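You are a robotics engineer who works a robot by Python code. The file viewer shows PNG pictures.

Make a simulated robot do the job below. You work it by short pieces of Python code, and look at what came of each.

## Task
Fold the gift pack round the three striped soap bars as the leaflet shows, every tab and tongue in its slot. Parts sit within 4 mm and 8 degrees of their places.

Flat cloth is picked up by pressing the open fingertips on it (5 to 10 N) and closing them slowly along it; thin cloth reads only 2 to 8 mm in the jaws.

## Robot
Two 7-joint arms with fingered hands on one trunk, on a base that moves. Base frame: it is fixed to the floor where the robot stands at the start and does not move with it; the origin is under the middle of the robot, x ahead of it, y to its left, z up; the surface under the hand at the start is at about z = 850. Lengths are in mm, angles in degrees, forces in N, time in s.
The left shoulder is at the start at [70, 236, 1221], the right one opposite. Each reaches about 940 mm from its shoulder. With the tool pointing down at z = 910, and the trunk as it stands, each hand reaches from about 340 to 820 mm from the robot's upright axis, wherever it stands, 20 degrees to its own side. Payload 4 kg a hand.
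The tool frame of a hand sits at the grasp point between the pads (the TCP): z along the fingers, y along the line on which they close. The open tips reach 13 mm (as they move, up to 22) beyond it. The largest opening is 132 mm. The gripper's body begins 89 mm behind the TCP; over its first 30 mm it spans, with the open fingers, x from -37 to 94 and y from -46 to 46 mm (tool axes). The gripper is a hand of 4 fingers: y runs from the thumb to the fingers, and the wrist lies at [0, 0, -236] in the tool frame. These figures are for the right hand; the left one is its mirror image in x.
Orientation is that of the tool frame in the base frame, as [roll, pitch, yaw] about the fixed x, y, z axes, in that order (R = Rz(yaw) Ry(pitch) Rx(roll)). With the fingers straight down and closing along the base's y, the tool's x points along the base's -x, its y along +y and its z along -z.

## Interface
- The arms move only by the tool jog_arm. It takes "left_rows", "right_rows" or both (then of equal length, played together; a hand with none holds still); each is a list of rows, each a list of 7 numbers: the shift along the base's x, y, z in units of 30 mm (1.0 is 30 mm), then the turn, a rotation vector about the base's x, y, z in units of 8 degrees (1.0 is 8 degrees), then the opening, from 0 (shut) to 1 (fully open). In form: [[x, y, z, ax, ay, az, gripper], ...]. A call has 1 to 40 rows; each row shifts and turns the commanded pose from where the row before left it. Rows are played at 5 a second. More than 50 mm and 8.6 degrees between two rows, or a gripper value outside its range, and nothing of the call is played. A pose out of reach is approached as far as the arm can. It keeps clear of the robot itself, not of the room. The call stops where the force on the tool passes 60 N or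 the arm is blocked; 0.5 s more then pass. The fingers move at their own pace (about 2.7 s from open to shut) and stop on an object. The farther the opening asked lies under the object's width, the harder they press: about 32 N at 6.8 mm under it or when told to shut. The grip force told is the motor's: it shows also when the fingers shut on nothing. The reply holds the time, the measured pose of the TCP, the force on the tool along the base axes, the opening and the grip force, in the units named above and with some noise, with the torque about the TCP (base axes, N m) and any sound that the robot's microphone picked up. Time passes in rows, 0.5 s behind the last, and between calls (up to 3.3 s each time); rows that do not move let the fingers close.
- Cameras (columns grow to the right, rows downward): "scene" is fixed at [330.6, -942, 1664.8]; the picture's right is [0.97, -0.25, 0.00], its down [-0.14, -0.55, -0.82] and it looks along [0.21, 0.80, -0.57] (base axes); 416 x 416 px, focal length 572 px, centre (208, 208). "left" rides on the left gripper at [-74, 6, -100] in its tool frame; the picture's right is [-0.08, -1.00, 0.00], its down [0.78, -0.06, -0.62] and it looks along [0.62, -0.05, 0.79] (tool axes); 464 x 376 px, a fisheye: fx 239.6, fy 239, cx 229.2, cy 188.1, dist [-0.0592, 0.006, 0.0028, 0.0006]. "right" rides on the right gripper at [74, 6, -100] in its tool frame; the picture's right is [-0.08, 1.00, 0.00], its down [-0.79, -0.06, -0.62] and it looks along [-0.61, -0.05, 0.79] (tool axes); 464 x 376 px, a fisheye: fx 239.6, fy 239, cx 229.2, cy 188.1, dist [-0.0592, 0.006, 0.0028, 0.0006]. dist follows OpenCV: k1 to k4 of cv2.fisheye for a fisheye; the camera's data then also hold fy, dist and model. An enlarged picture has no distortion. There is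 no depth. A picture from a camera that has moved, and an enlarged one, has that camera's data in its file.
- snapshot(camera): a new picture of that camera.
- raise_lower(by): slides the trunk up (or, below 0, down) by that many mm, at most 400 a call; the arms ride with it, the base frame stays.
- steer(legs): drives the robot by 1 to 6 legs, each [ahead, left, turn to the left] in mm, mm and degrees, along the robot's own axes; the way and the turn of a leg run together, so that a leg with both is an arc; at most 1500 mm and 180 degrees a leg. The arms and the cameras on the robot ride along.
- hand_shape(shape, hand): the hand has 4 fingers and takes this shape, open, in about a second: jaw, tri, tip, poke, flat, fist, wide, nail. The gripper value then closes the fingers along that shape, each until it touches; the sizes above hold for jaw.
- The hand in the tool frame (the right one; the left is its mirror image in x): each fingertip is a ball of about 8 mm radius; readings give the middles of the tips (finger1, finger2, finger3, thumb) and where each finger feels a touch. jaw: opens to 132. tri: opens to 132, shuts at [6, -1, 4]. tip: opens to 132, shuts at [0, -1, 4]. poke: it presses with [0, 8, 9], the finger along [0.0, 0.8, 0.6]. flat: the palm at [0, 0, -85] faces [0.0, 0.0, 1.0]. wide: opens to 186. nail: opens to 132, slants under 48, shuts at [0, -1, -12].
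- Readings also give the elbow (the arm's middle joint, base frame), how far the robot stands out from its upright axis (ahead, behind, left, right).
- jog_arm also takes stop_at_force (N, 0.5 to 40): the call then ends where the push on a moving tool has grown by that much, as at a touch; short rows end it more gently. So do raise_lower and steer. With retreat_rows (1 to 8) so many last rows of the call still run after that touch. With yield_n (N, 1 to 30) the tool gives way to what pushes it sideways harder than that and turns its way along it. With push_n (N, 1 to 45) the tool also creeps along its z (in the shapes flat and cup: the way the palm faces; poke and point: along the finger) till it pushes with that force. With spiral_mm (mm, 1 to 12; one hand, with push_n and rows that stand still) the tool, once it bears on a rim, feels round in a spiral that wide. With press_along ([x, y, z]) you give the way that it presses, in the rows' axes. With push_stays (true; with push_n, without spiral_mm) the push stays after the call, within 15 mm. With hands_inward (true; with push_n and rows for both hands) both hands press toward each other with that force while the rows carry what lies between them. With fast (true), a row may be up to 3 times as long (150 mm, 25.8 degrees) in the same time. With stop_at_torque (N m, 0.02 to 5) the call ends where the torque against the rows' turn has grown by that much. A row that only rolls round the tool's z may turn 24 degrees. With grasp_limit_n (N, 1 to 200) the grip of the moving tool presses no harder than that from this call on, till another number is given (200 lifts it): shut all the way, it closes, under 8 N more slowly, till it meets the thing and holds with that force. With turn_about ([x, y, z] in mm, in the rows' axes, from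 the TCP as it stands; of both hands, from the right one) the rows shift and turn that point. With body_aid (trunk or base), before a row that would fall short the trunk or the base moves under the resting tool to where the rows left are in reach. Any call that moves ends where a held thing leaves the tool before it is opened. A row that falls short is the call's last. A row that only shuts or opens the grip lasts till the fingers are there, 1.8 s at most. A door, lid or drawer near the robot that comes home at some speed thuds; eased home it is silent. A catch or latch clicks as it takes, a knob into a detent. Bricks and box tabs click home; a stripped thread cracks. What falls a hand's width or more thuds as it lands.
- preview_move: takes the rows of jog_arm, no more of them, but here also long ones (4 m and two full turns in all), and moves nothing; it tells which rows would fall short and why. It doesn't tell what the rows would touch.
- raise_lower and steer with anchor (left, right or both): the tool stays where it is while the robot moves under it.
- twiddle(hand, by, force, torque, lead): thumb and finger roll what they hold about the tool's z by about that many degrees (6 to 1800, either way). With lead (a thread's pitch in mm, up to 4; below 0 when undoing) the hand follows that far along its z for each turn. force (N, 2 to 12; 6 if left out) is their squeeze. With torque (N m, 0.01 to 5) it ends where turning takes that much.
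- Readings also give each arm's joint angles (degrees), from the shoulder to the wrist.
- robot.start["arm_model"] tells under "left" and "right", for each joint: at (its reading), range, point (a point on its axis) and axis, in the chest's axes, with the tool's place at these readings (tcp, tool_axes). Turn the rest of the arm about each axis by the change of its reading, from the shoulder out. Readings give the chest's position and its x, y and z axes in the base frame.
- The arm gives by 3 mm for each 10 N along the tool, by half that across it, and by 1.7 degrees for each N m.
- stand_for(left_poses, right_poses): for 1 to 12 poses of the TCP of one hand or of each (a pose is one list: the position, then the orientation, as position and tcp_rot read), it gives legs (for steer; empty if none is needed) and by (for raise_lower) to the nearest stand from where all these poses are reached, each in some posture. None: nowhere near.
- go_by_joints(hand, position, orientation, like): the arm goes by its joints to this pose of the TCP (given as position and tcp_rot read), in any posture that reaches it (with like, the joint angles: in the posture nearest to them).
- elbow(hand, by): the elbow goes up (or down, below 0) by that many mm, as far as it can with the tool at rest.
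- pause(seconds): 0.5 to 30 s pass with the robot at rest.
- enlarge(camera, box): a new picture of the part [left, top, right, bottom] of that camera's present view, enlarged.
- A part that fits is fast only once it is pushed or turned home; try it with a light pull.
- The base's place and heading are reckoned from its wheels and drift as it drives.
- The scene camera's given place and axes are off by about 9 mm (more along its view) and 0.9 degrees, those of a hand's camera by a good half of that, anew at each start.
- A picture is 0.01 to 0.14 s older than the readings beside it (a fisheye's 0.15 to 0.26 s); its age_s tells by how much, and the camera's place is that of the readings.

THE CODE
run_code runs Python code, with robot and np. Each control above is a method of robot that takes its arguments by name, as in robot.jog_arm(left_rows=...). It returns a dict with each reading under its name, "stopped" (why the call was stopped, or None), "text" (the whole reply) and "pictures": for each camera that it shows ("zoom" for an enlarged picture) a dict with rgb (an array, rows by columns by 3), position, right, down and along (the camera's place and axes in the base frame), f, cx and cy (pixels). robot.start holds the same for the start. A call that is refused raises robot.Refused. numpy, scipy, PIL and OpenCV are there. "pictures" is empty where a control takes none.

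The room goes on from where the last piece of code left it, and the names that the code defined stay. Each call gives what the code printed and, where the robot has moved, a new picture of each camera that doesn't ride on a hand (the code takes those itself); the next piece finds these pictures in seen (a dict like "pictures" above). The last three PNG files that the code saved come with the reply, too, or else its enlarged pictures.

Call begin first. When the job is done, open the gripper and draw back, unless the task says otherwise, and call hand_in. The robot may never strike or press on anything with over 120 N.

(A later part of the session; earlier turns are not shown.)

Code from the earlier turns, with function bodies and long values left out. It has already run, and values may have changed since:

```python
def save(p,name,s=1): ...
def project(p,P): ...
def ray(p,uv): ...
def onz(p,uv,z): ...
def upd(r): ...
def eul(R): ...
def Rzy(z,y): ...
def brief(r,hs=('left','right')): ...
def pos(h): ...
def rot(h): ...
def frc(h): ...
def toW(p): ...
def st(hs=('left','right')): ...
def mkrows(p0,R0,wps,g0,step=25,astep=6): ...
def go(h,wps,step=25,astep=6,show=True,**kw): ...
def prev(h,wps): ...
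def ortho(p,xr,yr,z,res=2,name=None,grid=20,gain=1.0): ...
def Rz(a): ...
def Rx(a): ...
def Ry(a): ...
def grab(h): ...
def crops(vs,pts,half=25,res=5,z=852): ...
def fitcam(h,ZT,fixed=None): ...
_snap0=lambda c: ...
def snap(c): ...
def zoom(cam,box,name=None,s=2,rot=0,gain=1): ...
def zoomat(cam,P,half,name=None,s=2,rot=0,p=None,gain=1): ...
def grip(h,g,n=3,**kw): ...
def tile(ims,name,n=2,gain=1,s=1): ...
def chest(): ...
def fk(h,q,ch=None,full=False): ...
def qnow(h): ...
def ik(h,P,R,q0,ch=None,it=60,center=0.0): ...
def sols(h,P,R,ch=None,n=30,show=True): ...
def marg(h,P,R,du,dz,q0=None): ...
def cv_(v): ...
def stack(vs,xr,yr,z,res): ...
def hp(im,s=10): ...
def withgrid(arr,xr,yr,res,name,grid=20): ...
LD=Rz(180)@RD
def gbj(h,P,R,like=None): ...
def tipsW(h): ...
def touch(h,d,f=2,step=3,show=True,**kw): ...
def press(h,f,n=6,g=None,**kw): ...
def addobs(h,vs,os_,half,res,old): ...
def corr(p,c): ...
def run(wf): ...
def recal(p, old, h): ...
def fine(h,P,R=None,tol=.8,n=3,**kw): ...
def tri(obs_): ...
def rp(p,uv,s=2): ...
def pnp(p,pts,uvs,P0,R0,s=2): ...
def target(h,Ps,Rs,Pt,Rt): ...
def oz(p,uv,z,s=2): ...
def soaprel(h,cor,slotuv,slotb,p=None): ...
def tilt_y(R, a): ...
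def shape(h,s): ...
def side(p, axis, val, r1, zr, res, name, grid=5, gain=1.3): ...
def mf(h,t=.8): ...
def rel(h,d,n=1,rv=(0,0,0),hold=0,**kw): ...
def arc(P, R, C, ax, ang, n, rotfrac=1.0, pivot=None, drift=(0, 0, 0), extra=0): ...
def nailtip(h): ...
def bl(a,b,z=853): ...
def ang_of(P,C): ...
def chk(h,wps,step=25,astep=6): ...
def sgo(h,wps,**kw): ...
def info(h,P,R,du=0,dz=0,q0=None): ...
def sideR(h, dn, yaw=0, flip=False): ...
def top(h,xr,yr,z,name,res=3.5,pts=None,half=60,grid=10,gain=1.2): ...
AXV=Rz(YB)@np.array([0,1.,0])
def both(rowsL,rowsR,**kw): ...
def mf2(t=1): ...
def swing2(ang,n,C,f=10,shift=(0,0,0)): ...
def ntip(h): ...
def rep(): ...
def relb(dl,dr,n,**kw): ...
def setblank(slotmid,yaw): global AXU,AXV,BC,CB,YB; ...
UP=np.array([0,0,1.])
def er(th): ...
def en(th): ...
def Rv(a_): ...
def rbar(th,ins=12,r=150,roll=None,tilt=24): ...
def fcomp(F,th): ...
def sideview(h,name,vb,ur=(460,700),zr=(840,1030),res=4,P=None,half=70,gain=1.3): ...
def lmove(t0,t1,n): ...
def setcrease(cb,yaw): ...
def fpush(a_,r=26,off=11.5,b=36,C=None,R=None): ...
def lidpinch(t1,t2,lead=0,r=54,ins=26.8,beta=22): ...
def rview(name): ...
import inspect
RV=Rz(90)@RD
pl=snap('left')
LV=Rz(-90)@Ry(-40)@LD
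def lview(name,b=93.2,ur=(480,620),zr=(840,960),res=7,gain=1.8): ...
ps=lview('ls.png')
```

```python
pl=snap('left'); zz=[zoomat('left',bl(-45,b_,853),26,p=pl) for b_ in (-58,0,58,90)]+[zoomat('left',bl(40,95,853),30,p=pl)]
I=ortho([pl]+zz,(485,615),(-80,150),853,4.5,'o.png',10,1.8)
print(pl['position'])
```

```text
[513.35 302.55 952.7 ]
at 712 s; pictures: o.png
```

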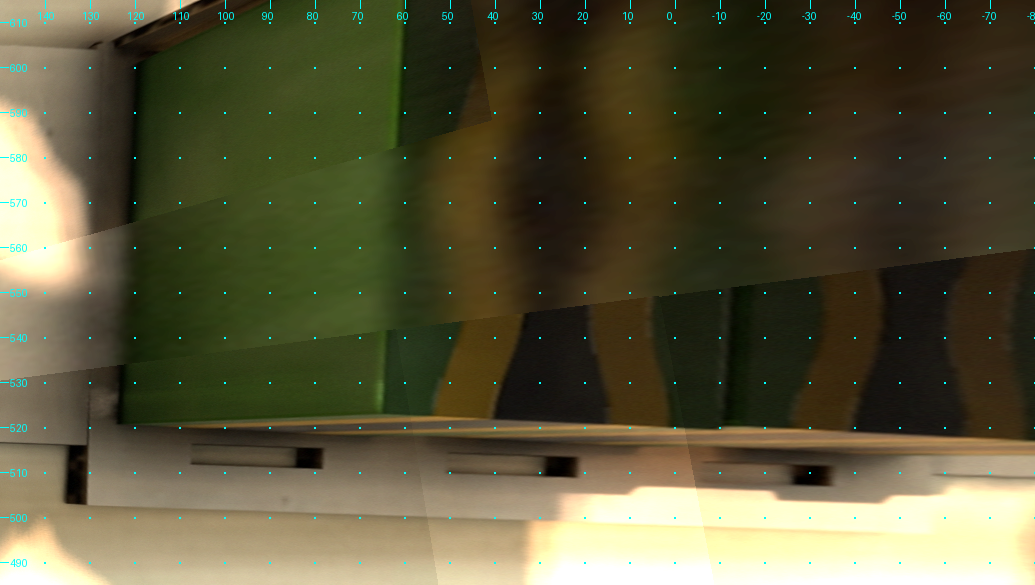

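```python
setblank((511.7,36),-2.0)
def rl(e,lcu,r,b=-13):
    # TCP for ball centre on lid at elevation e, lid crease at a=lcu
    a_=lcu-r*np.cos(np.radians(e))+9.3*np.sin(np.radians(e)); z_=888.7+r*np.sin(np.radians(e))+9.3*np.cos(np.radians(e))
    return bl(a_+74.6,b,z_+5.2)
print(rl(33,41.2,83.7), pos('right'))
off=pos('right')-rl(33,41.2,83.7); off[1]=0
w=[]
for f in np.linspace(0,1,13)[1:]:
    w.append((rl(33-27*f,41.2+3.5*f,83.7-3.7*f)+off*(1-f),Rz(-2*f)@RV,None,1))
sgo('right',w); mf('right')
ps=lview('ls.png'); zoomat('scene',np.array([552,-10,880.]),50,'s.png')
```

```text
[607.56  19.64 947.29] [609.57  19.7  949.7 ]
right p [596.6  17.8 911.3] z [-0. -0. -1.] y [-1.    0.04  0.  ] F [-0.2 -0.   1.5] gap 131.4 gf 0.0 jaw
  t 715.2 stopped None {'right_touch': [None, [0.0, 75.4, 12.1], [-23.1, 74.9, 11.6], None], "right joints allow a turn about the tool's z of": [170.0, -190.0]}
right p [596.9  17.8 911.3] meanF [-0.56 -0.11  1.6 ] touch [[23.0, 75.3, 12.2], [0.3, 74.5, 12.0], None, None] gap 131.7
at 717 s; pictures: scene, ls.png, s.png
```

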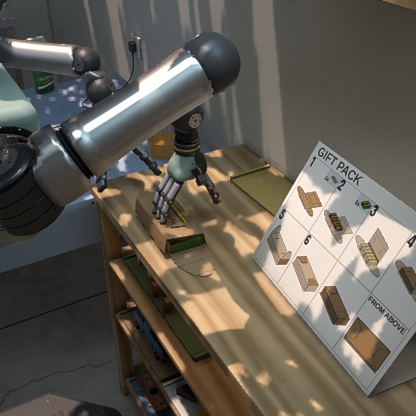

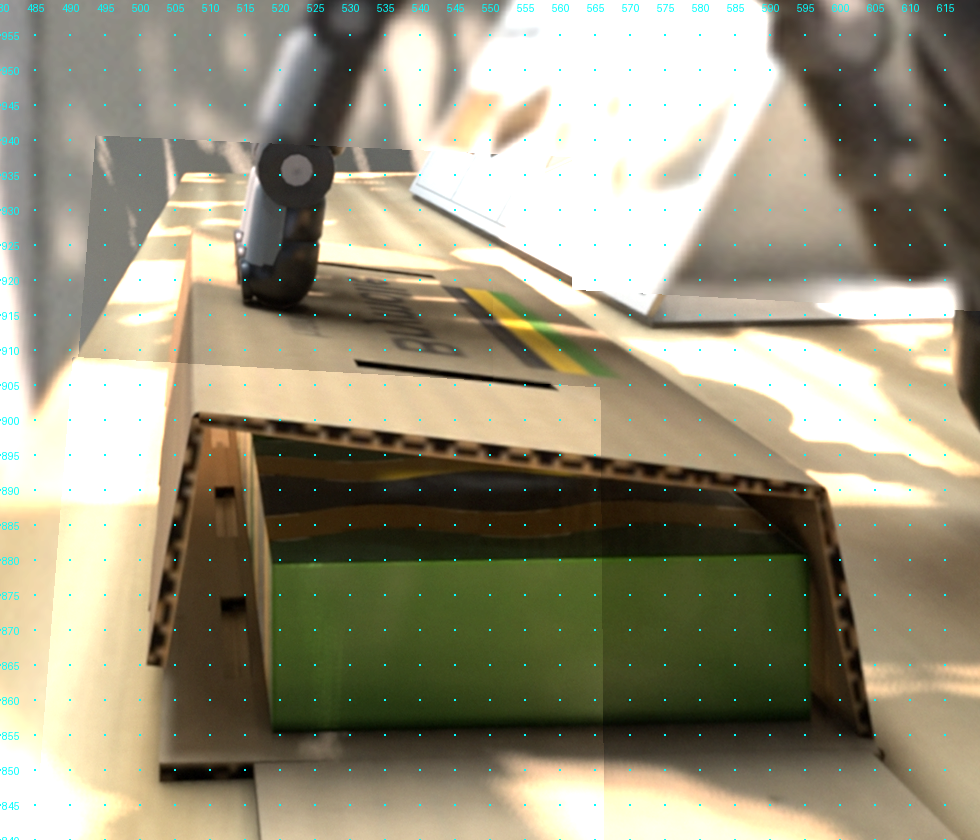

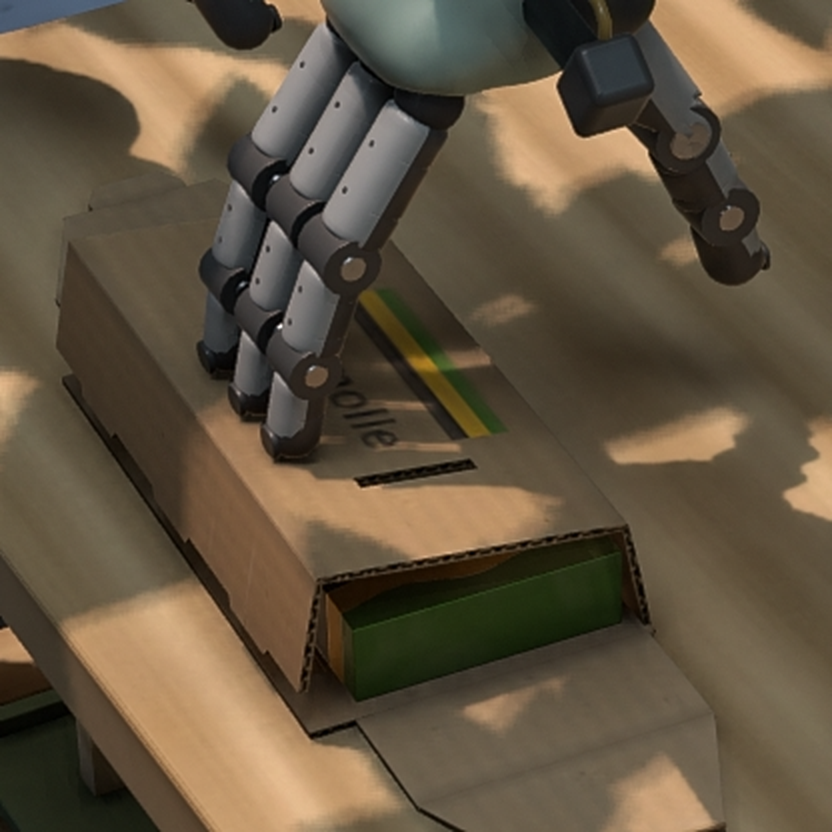

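```python
r=rel('right',AXU*7+UP*-1.5,n=7); mf('right')
ps=lview('ls.png',zr=(840,930))
```

```text
right p [605.9  19.3 909.7] meanF [-0.49  0.08  1.34] touch [None, [-0.3, 74.0, 12.9], [-22.7, 74.7, 13.4], None] gap 131.9
at 720 s; pictures: scene, ls.png
```

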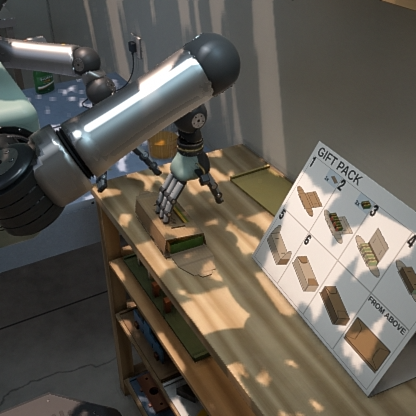

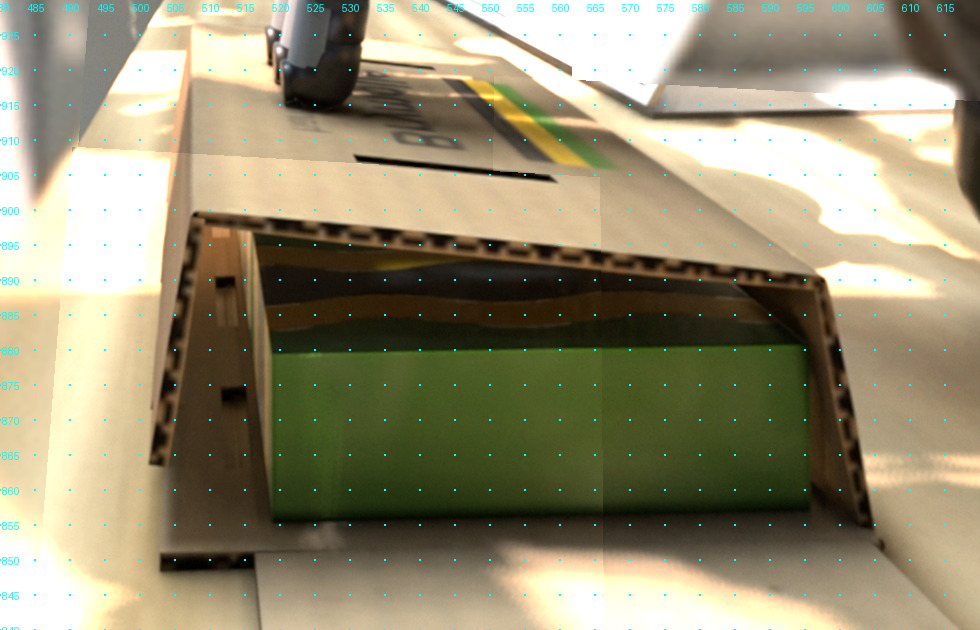

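```python
r=rel('right',-AXV*17-AXU*3,n=6); mf('right')
LVb=Rz(-2)@LV
P1=bl(-45.7-20+64-8,42,887)
print(P1); info('left',P1,LVb)
w=[(np.array([552,170,925.]),LVb,0.85),(P1+[0,25,30],LVb,0.85),(P1+[0,8,10],LVb,0.85)]
sgo('left',w); print(tipsW('left')); mf('right'); mf('left')
zoomat('scene',np.array([552,30,900.]),70,'s.png'); save(snap('left'),'l.png',2)
```

```text
right p [602.3   0.7 910.8] meanF [0.06 0.19 0.82] touch [None, None, [-23.1, 75.1, 12.1], None] gap 131.5
[549.14  76.72 887.  ]
left [549.  77. 887.] m 23 [ 79.  57. -93. 121. -47.   9. -30.] elbow [ 399.  511. 1175.] j5 [ 546.  274. 1131.] wrist [ 554.  228. 1068.]
left p [550.7  83.1 899.5] z [-0.02 -0.64 -0.77] y [-1.    0.04  0.  ] F [ 0.1 -0.2 -0.5] gap 110.5 gf 0.0 jaw
  t 724.1 stopped None {'right_touch': [None, None, [-23.1, 75.2, 12.0], None], "left joints allow a turn about the tool's z of": [140.0, -200.0]}
[[486.87 100.66 880.74]
 [486.6   82.28 896.03]
 [485.76  64.96 910.84]
 [615.25  78.46 896.32]]
right p [602.1   0.8 910.8] meanF [-0.09  0.21  1.36] touch [None, None, [-23.1, 76.0, 11.3], None] gap 131.5
left p [550.9  83.2 899.8] meanF [ 0.22 -0.06 -0.24] touch None gap 110.5
at 726 s; pictures: scene, s.png, l.png
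```

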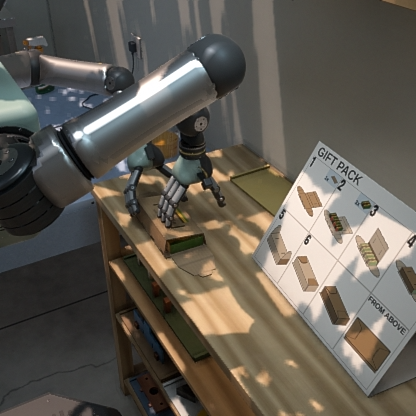

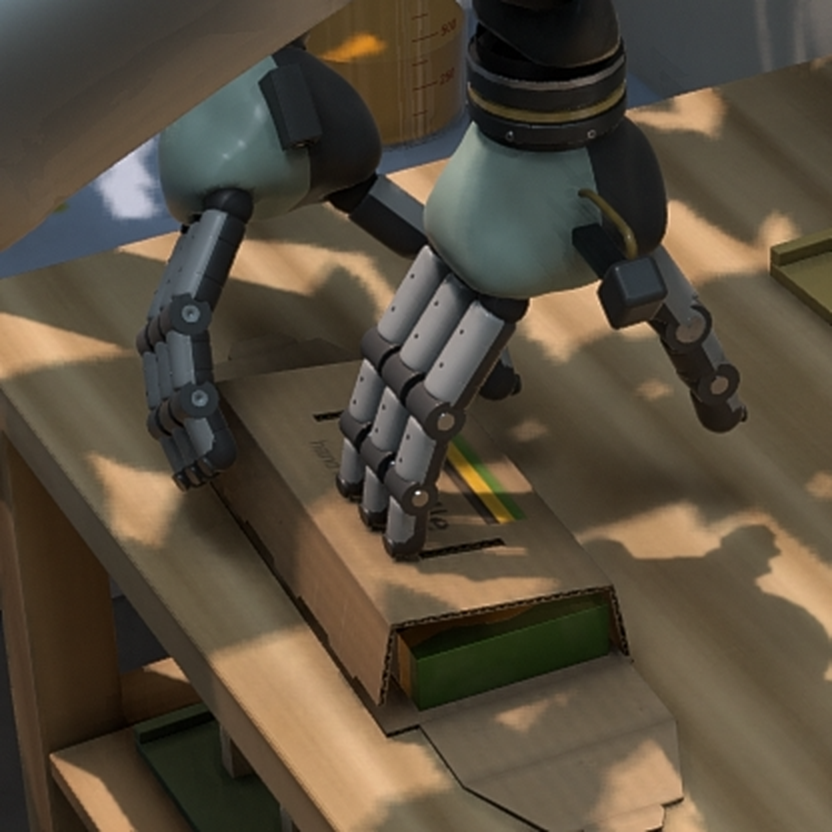

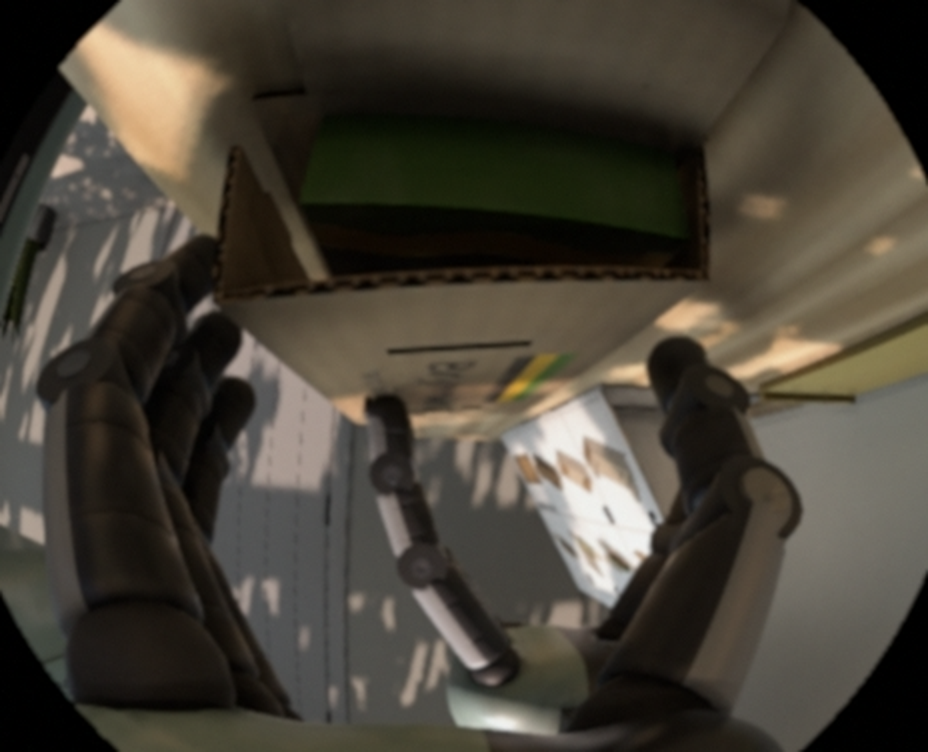

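```python
fine('left',np.array([554.5,72,888.]),LVb); mf('left'); print(tipsW('left'))
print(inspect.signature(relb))
r=relb(AXU*10,AXU*9,10); mf('left'); mf('right')
def lv2(name):
    upd(robot.pause(seconds=.5)); pl=snap('left'); zz=[zoomat('left',bl(a_,93,z_),70,p=pl) for a_,z_ in ((-45,870),(40,870))]
    side([pl]+zz,1,bl(0,93.2)[1],(490,620),(842,910),7,name,5,2.2); return [pl]+zz
ps=lv2('ls.png'); zoomat('scene',np.array([520,20,865.]),36,'s.png')
```

```text
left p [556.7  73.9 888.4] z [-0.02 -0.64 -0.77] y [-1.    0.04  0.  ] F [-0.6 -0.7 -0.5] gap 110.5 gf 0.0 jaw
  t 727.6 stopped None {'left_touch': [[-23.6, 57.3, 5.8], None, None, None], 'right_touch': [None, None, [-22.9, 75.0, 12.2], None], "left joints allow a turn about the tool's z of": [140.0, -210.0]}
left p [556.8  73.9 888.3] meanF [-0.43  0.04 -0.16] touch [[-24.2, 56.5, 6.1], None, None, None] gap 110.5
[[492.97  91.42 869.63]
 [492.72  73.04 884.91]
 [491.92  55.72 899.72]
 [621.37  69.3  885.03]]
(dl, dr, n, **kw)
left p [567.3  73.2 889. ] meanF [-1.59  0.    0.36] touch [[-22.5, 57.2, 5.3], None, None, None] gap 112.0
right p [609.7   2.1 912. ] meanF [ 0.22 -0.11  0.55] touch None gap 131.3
at 733 s; pictures: scene, ls.png, s.png
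```

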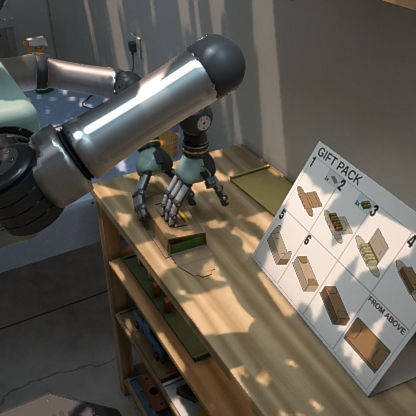

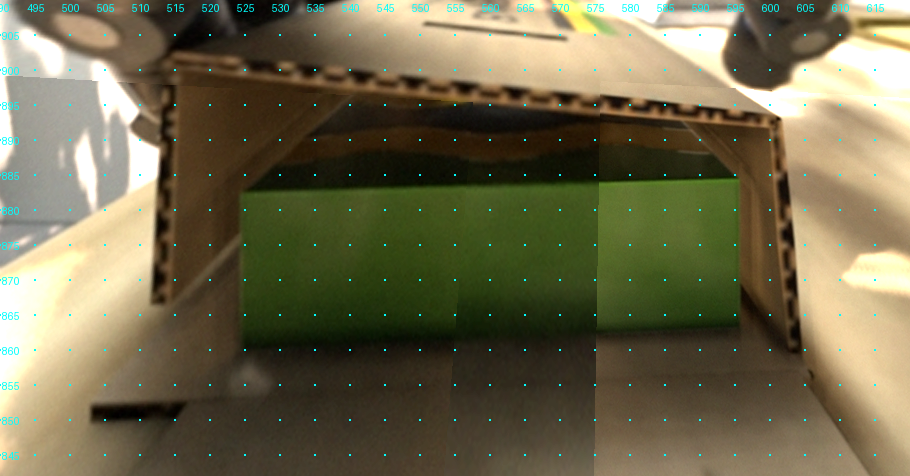

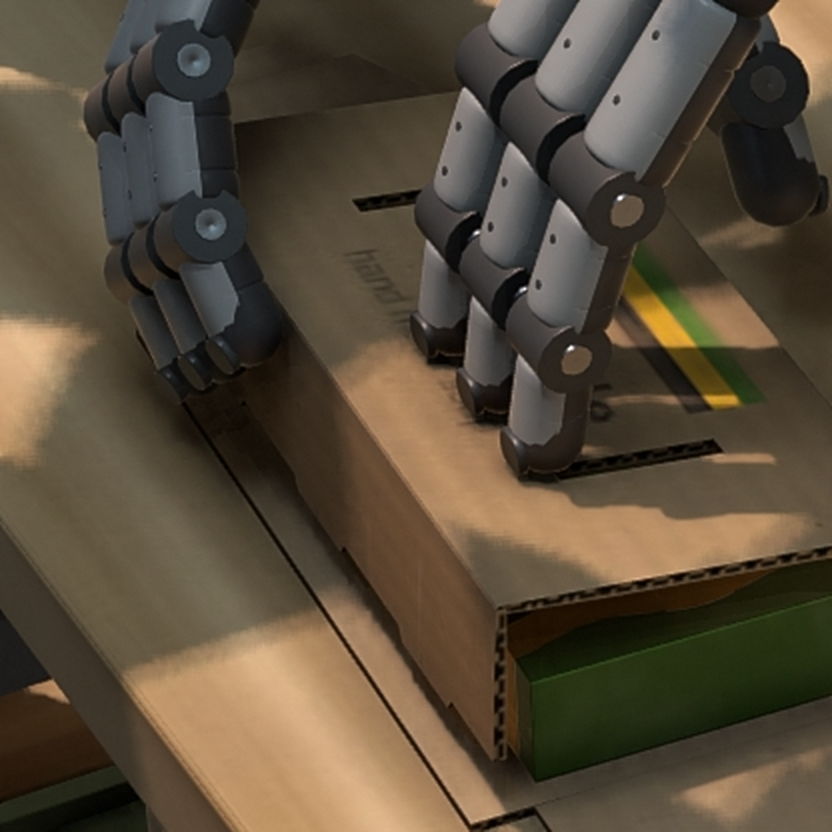

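```python
setblank((511.7,31.7),-2.0)
r=relb(AXU*3.0-UP*1.5,AXU*2.5-UP*5.5,6); mf('left'); mf('right')
ps=lv2('ls.png'); zoomat('scene',np.array([520,20,865.]),36,'s.png',gain=1.4)
```

```text
left p [569.9  71.2 887.4] meanF [-1.42  0.23 -0.8 ] touch [[-23.2, 56.3, 4.9], [0.1, 57.1, 5.5], None, None] gap 111.6
right p [612.    1.3 906.1] meanF [ 0.1  -0.16  2.24] touch [[22.5, 73.9, 12.9], [0.1, 74.7, 13.8], [-23.6, 73.6, 12.2], None] gap 131.9
at 737 s; pictures: scene, ls.png, s.png
```

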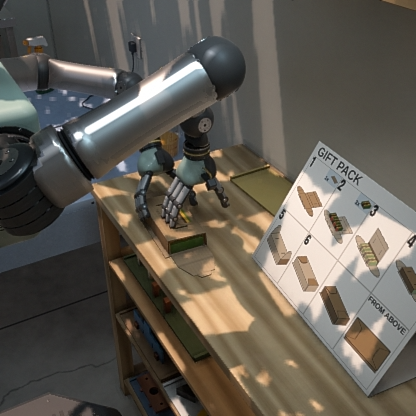

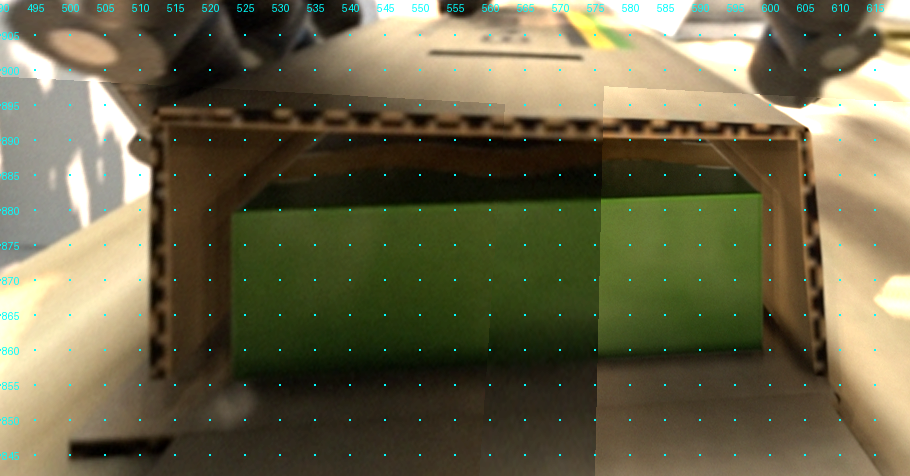

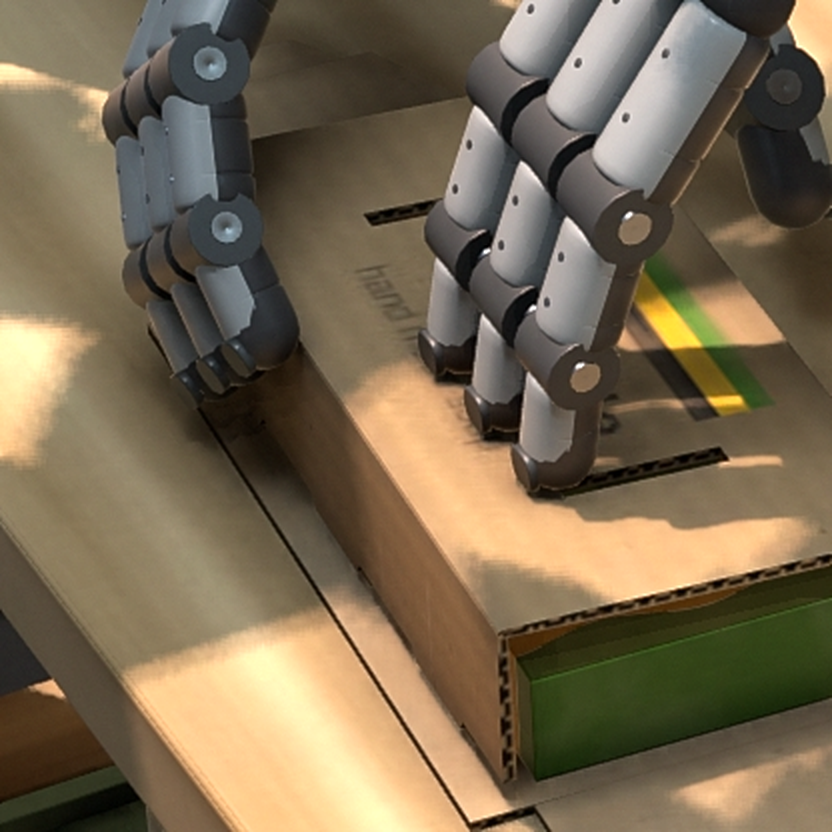

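```python
r=press('right',4,n=5,push_stays=True)
for i in range(3):
    r=rel('left',AXU*1.2,n=2,hold=1); st(); print([ (k,v) for k,v in r.items() if 'sound' in k or 'hear' in k or 'micro' in k])
    if pos('right')[2]<903.8: break
print(r['text'])
ps=lv2('ls.png'); zoomat('scene',np.array([520,20,865.]),36,'s.png',gain=1.4)
```

```text
right p [611.6   1.7 904.5] z [-0.01 -0.   -1.  ] y [-1.    0.03  0.01] F [ 0.3 -0.7  2.8] gap 131.9 gf 0.0 jaw
  t 737.8 stopped None {'left_mean force': [-1.11, -0.33, -0.62], 'left_touch': [None, [-0.3, 56.5, 5.5], None, None], 'right_mean force': [0.03, -0.36, 2.47], 'right_still pressing with': 4, 'right_touch': [[23.6, 73.8, 11.9], [-0.6, 73.5, 12.6], [-23.3, 74.2, 11.9], None], "right joints allow a turn about the tool's z of": [170.0, -190.0]}
left p [569.8  71.9 887.2] z [-0.03 -0.64 -0.77] y [-1.    0.04 -0.  ] F [-1.9  1.4 -0.5] gap 112.7 gf 0.2 jaw
right p [611.9   1.7 904.1] z [-0.01 -0.   -1.  ] y [-1.    0.03  0.01] F [ 0.  -0.2  2.6] gap 131.4 gf 0.1 jaw
  t 738.7 stopped None {'left_touch': [[-22.3, 57.0, 4.7], [-0.2, 57.8, 5.3], None, None], 'right_still pressing with': 4, 'right_touch': [[23.6, 75.0, 12.4], [0.2, 74.3, 12.8], [-22.9, 74.2, 12.2], None], "left joints allow a turn about the tool's z of": [140.0, -210.0]}
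[]
left p [572.2  72.  887. ] z [-0.02 -0.64 -0.77] y [-1.    0.03 -0.  ] F [-2.6 -1.4 -0.2] gap 112.6 gf 0.0 jaw
right p [611.9   1.8 904. ] z [-0.01 -0.   -1.  ] y [-1.    0.03  0.01] F [0.4 0.4 3.8] gap 131.4 gf 0.1 jaw
  t 739.5 stopped None {'left_touch': [[-23.0, 56.9, 4.9], [0.6, 57.5, 5.6], None, None], 'right_still pressing with': 4, 'right_touch': [[22.8, 74.7, 11.3], [-0.1, 74.2, 12.2], [-22.5, 74.0, 12.4], None], "left joints allow a turn about the tool's z of": [140.0, -210.0]}
[]
left p [574.3  71.8 886.7] z [-0.02 -0.64 -0.77] y [-1.    0.04 -0.  ] F [-3.2 -1.  -0.8] gap 112.0 gf 0.0 jaw
right p [612.5   2.8 904.9] z [-0.01 -0.   -1.  ] y [-1.    0.03  0.01] F [ 1.1 -0.4  5.1] gap 131.9 gf 0.0 jaw
  t 740.2 stopped None {'left_touch': [[-23.4, 56.7, 5.2], [-0.8, 57.1, 5.6], None, None], 'right_still pressing with': 4, 'right_touch': [[24.1, 73.4, 11.7], [-0.1, 74.0, 12.1], [-23.6, 73.8, 12.2], None], "left joints allow a turn about the tool's z of": [140.0, -210.0]}
[]
t: 740.2
left_position: [536.1, 218.0, 886.7]
left_tcp_rot: [-180.0, -40.1, -77.0]
left_force: [-2.8, -1.8, -0.8]
left_moment: [-0.02, -0.07, 0.04]
left_finger_gap: 112.0
left_gripper_force: 0.0
left_shape: jaw
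left_fingertips: [[-23.1, 64.0, 5.6], [-0.3, 63.9, 4.9], [23.0, 64.2, 4.5], [-0.2, -65.9, 3.9]]
left_touch: [[-23.4, 56.7, 5.2], [-0.8, 57.1, 5.6], -, -]
left_joint angles: [64.6, 53.5, -73.4, 116.0, -59.1, 6.9, -34.1]
left_elbow: [261.5, 582.8, 1126.7]
right_position: [590.9, 161.2, 904.9]
right_tcp_rot: [179.5, -0.1, -76.9]
right_force: [1.2, -0.1, 5.1]
right_still pressing with: 4
right_moment: [-0.04, 0.3, -0.01]
right_finger_gap: 131.9
right_gripper_force: 0.0
right_shape: jaw
right_fingertips: [[23.7, 74.2, 4.9], [0.2, 74.1, 4.6], [-23.0, 74.4, 6.1], [0.0, -75.0, 4.4]]
right_touch: [[24.1, 73.4, 11.7], [-0.1, 74.0, 12.1], [-23.6, 73.8, 12.2], -]
right_joint angles: [114.1, 5.2, -121.5, 98.7, -57.8, 19.9, 4.4]
right_elbow: [559.9, -96.7, 1346.1]
left joints allow a turn about the tool's z of: [140.0, -210.0]
trunk travel left (down, up): [-699.0, 241.0]
robot x, y, heading: [118.3, 28.6, 14.9]
stands out: [580.0, 288.0, 573.0, 309.0]
chest position: [119.7, 33.9, 1220.0]
chest axes: [[0.9657, 0.2597, -0.0032], [-0.2597, 0.9657, -0.0011], [0.0028, 0.0019, 1.0]]
at 741 s; pictures: scene, ls.png, s.png
```

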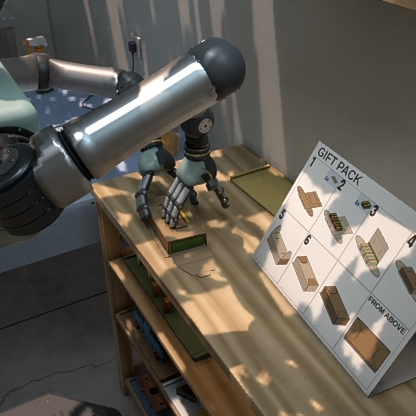

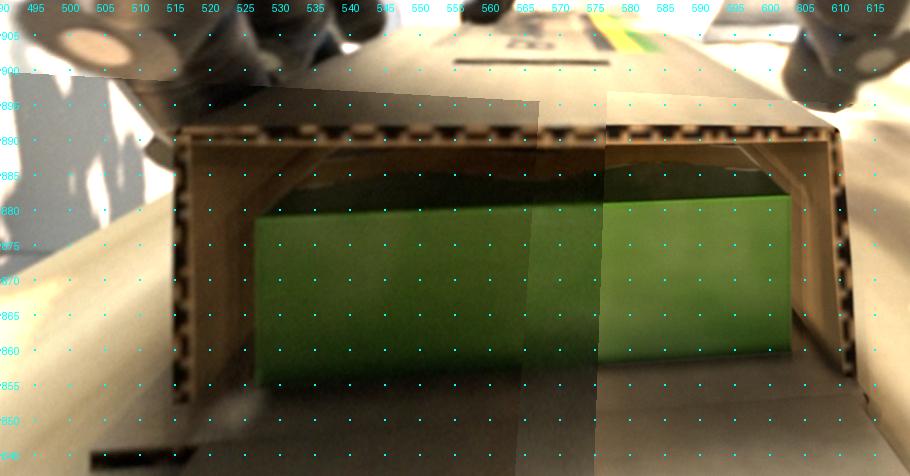

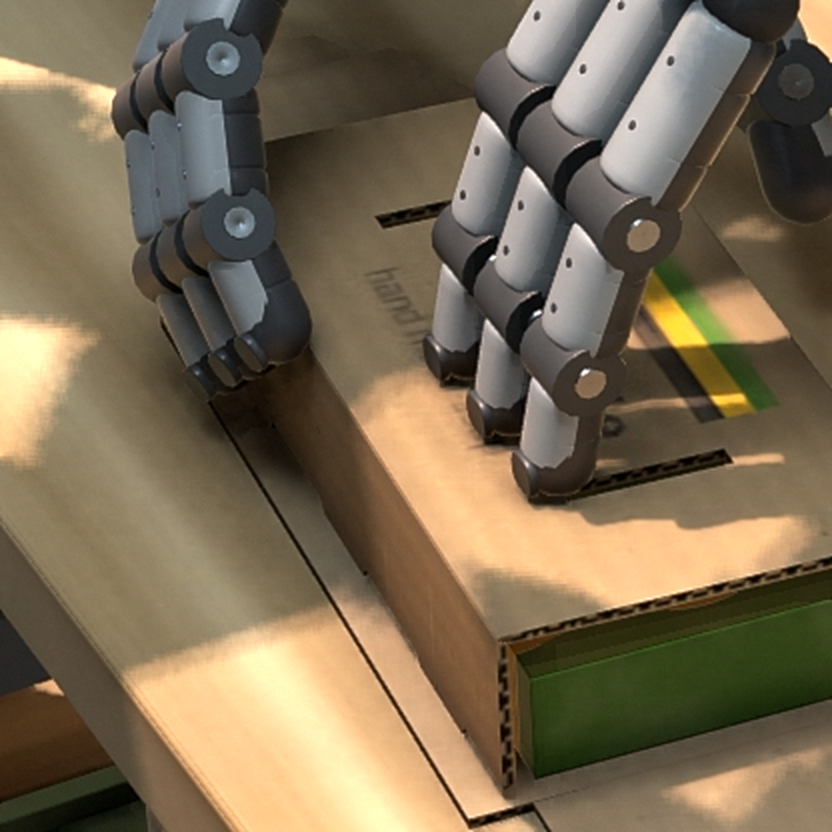

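```python
_upd0=upd
KNOWN=None
def upd(r):
    for line in r.get('text','').split('\n'):
        if any(w_ in line.lower() for w_ in ('click','thud','sound','crack','heard','micro','tear','rip')) and 'gripper' not in line.lower(): print('SOUND:',line)
    return _upd0(r)
r=rel('left',-AXU*5,n=4); mf('left')
r=press('right',10,n=10,push_stays=True); mf('right')
ps=lv2('ls.png'); zoomat('scene',np.array([520,20,865.]),36,'s.png',gain=1.4)
```

```text
left p [568.1  72.8 888. ] meanF [ 0.03  0.12 -0.05] touch None gap 111.6
right p [610.7   1.8 902.1] z [-0.02  0.   -1.  ] y [-1.    0.04  0.02] F [ 0.5  0.7 10.7] gap 131.6 gf 0.1 jaw
  t 745.1 stopped None {'left_mean force': [0.04, 0.03, 0.05], 'right_mean force': [0.36, -0.09, 8.68], 'right_still pressing with': 10, 'right_touch': [[22.8, 74.4, 11.3], [-0.5, 74.8, 10.3], [-23.1, 74.2, 10.6], None], "right joints allow a turn about the tool's z of": [170.0, -190.0]}
right p [610.8   1.8 902.2] meanF [ 0.71 -0.03 10.3 ] touch [[23.4, 73.9, 11.5], [0.0, 73.5, 11.3], [-22.2, 73.8, 10.1], None] gap 131.8
at 746 s; pictures: scene, ls.png, s.png
```

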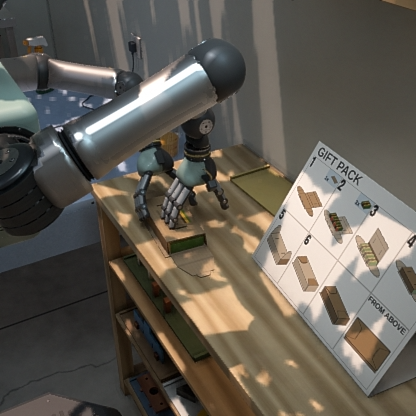

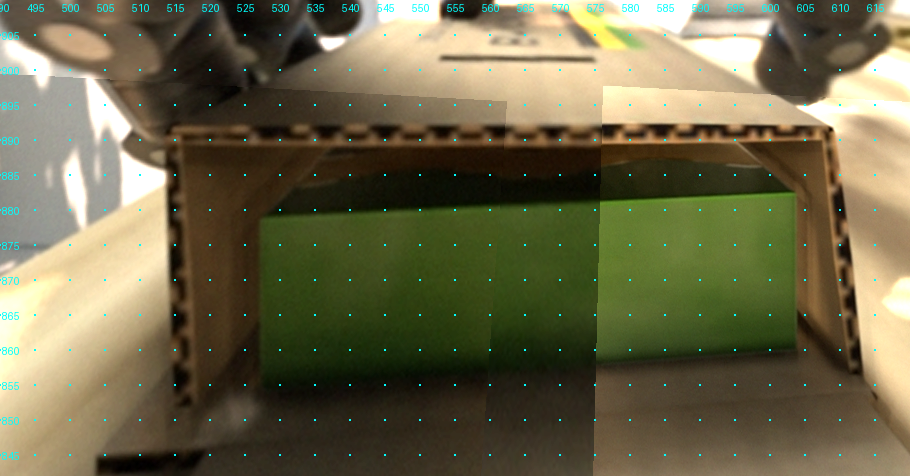

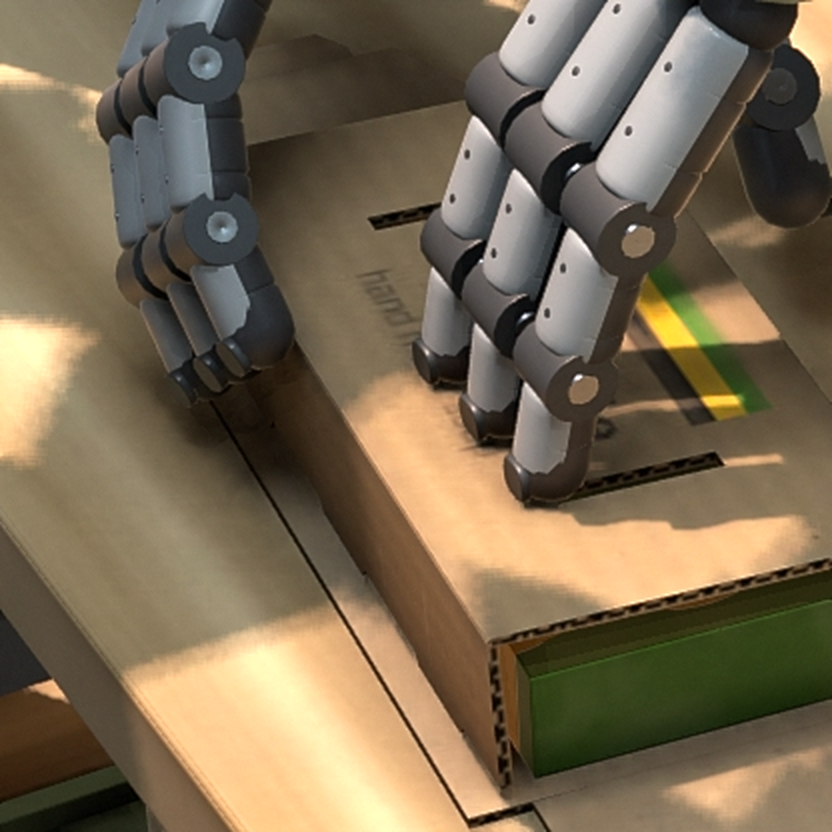

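```python
rel('left',[-4,25,30],n=4)
sgo('left',[(np.array([555,160,930.]),LVb,1.0),(np.array([520,165,905.]),Rz(15)@LV,1.0),(np.array([505,150,893.]),Rz(15)@LV,1.0)])
upd(robot.pause(seconds=.5)); pl=snap('left'); print(pl['position'])
save(pl,'l.png',2)
z1=zoomat('left',bl(-45,60,858),38,'z1.png',p=pl,rot=2,gain=1.8)
zoomat('scene',bl(-45,-60,856),20,'s.png',gain=1.4)
```

```text
left p [509.1 151.8 891.7] z [ 0.16 -0.62 -0.77] y [-0.97 -0.26  0.  ] F [-0.  -1.6 -0.1] gap 131.2 gf 0.0 jaw
  t 750.3 stopped None {'right_still pressing with': 10, 'right_touch': [[23.1, 73.5, 11.0], [-0.5, 75.9, 10.2], [-22.8, 73.5, 10.5], None], "left joints allow a turn about the tool's z of": [140.0, -190.0]}
[473.94 259.65 921.16]
at 751 s; pictures: scene, l.png, z1.png, s.png
```

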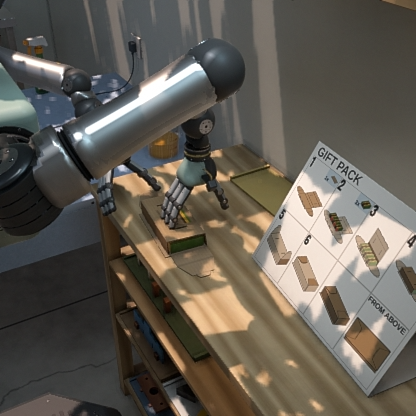

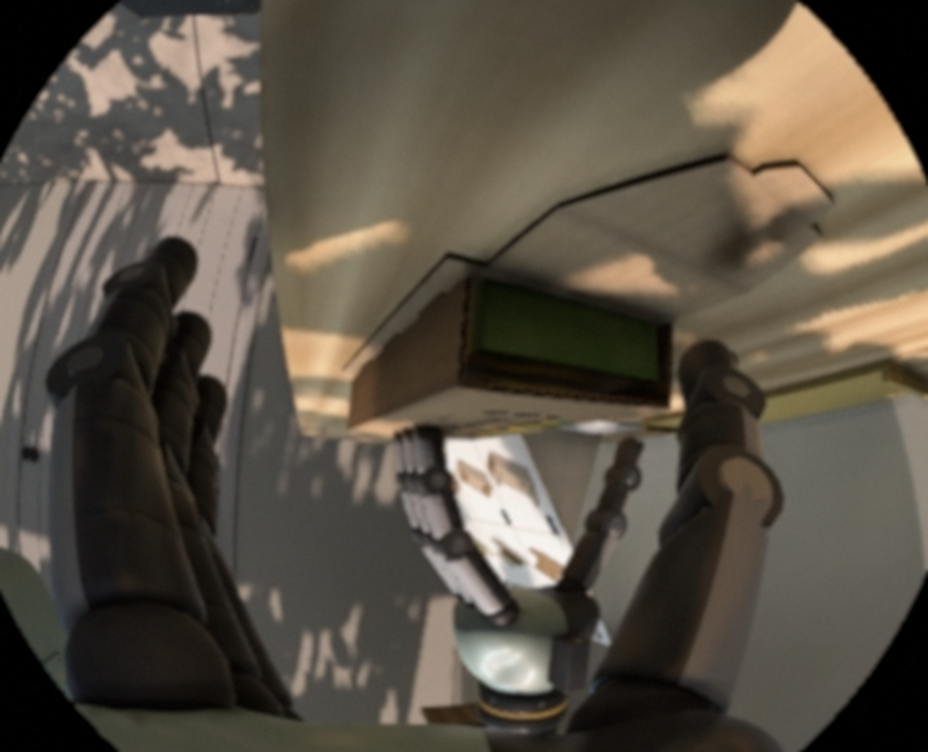

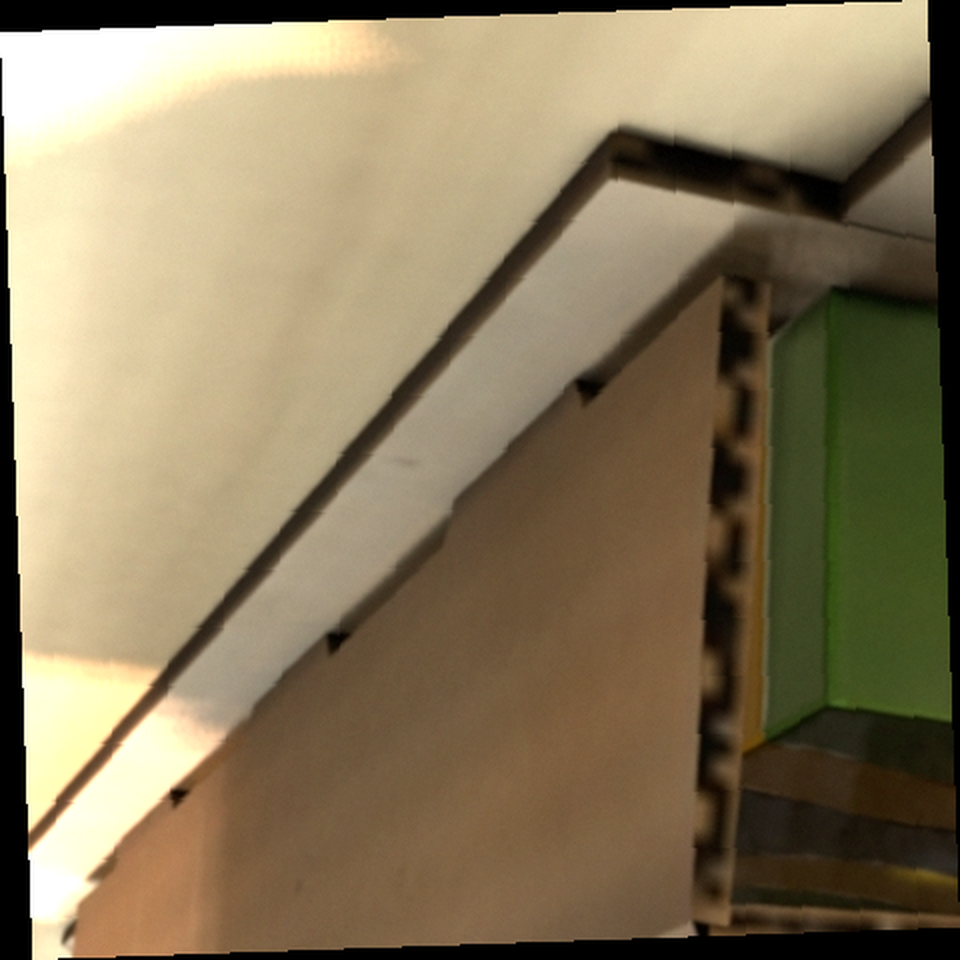

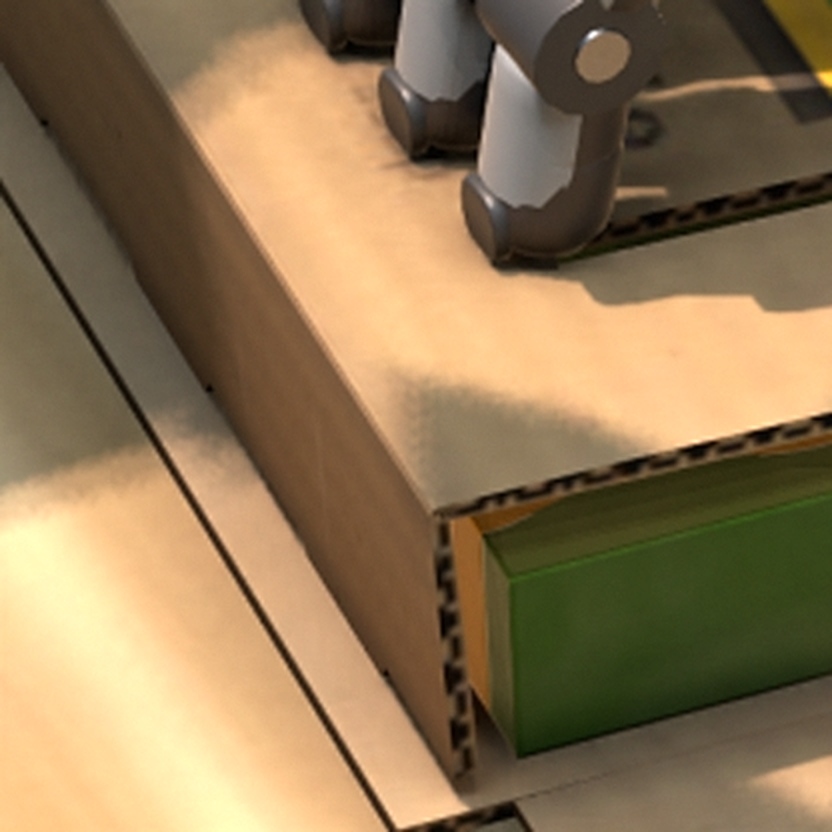

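```python
r=press('right',18,n=10,push_stays=True); mf('right')
pl=snap('left')
z1=zoomat('left',bl(-45,60,858),38,'z1.png',p=pl,rot=180,gain=1.8)
zoomat('scene',bl(-45,-60,856),20,'s.png',gain=1.4)
```

```text
right p [610.1   3.6 899.9] z [-0.04  0.01 -1.  ] y [-1.    0.03  0.04] F [-0.6 -1.3 18.8] gap 131.9 gf 0.1 jaw
  t 753.1 stopped None {'left_mean force': [-0.21, -0.08, 0.2], 'right_mean force': [0.44, -0.91, 16.73], 'right_still pressing with': 18, 'right_touch': [[23.0, 75.1, 11.0], [0.3, 74.9, 10.8], [-22.8, 75.3, 10.9], None], "right joints allow a turn about the tool's z of": [170.0, -190.0]}
right p [609.    3.3 900.9] meanF [-0.75 -1.29 18.63] touch [[22.2, 75.5, 11.1], [0.0, 76.7, 11.1], [-23.0, 76.1, 11.1], None] gap 131.9
at 754 s; pictures: scene, z1.png, s.png
```

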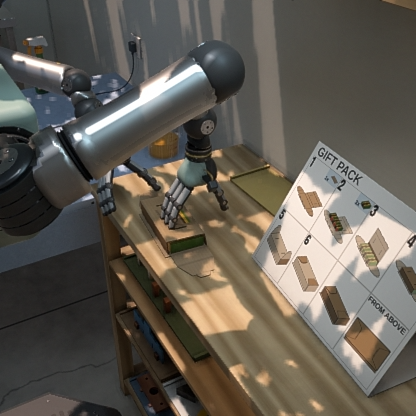

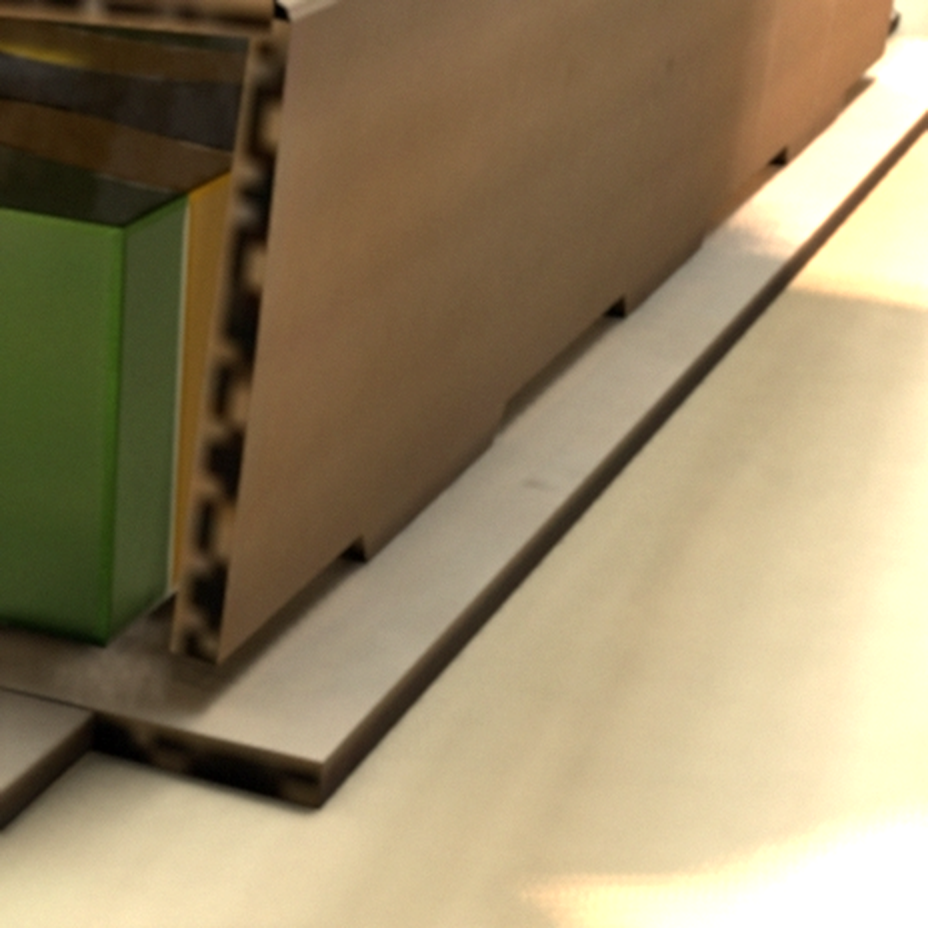

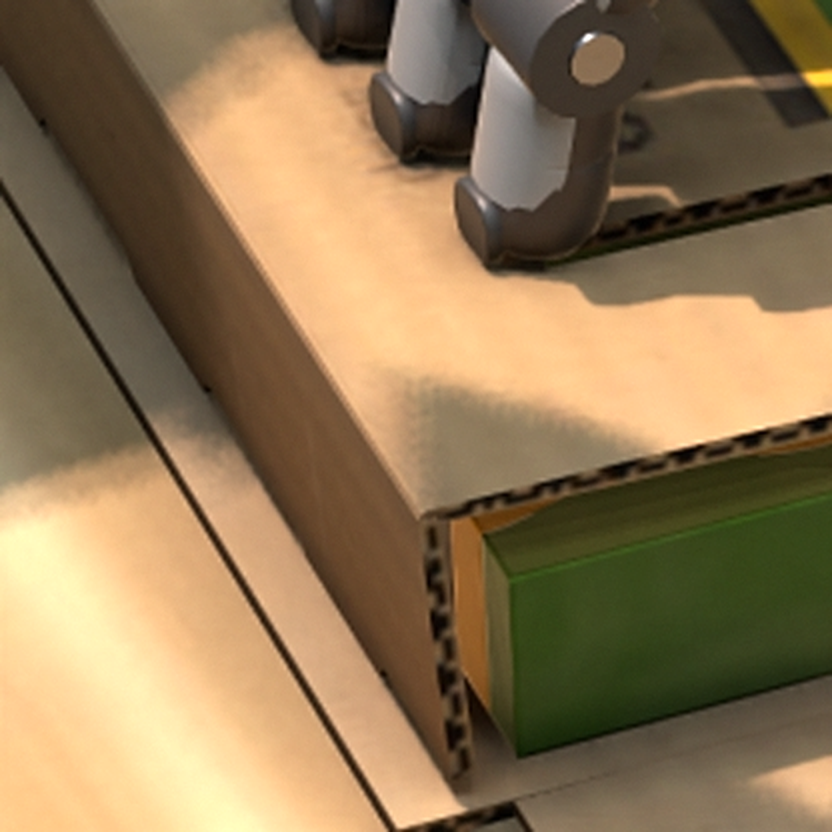

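```python
print(list(robot.start.keys()))
for i in range(4):
    r=rel('right',[0.6,0,3],n=2); mf('right',.6)
pl=snap('left')
z1=zoomat('left',bl(-45,60,858),38,'z1.png',p=pl,rot=180,gain=1.8)
zoomat('scene',bl(-45,-60,856),20,'s.png',gain=1.4)
```

```text
['stopped', 'text', 't', 'left_position', 'left_tcp_rot', 'left_force', 'left_moment', 'left_finger_gap', 'left_gripper_force', 'left_shape', 'left_fingertips', 'left_joint angles', 'left_elbow', 'right_position', 'right_tcp_rot', 'right_force', 'right_moment', 'right_finger_gap', 'right_gripper_force', 'right_shape', 'right_fingertips', 'right_joint angles', 'right_elbow', 'trunk travel left (down, up)', 'robot x, y, heading', 'stands out', 'chest position', 'chest axes', 'pictures', 'arm_model']
right p [611.5   3.1 901.1] meanF [-0.79 -0.66 15.25] touch [[23.1, 74.8, 12.3], [-0.6, 72.0, 11.8], [-22.8, 74.9, 11.8], None] gap 131.9
right p [612.3   1.9 901.4] meanF [-0.51  0.42  9.49] touch [[22.7, 72.6, 12.2], [0.2, 73.8, 11.6], [-23.4, 73.6, 11.7], None] gap 131.8
right p [613.2   1.3 904.1] meanF [ 0.01 -0.58  5.82] touch [[22.8, 74.3, 12.2], [-0.1, 74.4, 12.7], [-23.1, 73.0, 11.6], None] gap 132.0
right p [613.7   1.3 905.2] meanF [-0.06 -0.02  1.98] touch [[22.3, 73.3, 12.4], [-0.1, 74.7, 13.4], [-22.3, 74.7, 12.3], None] gap 131.9
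at 760 s; pictures: scene, z1.png, s.png
```

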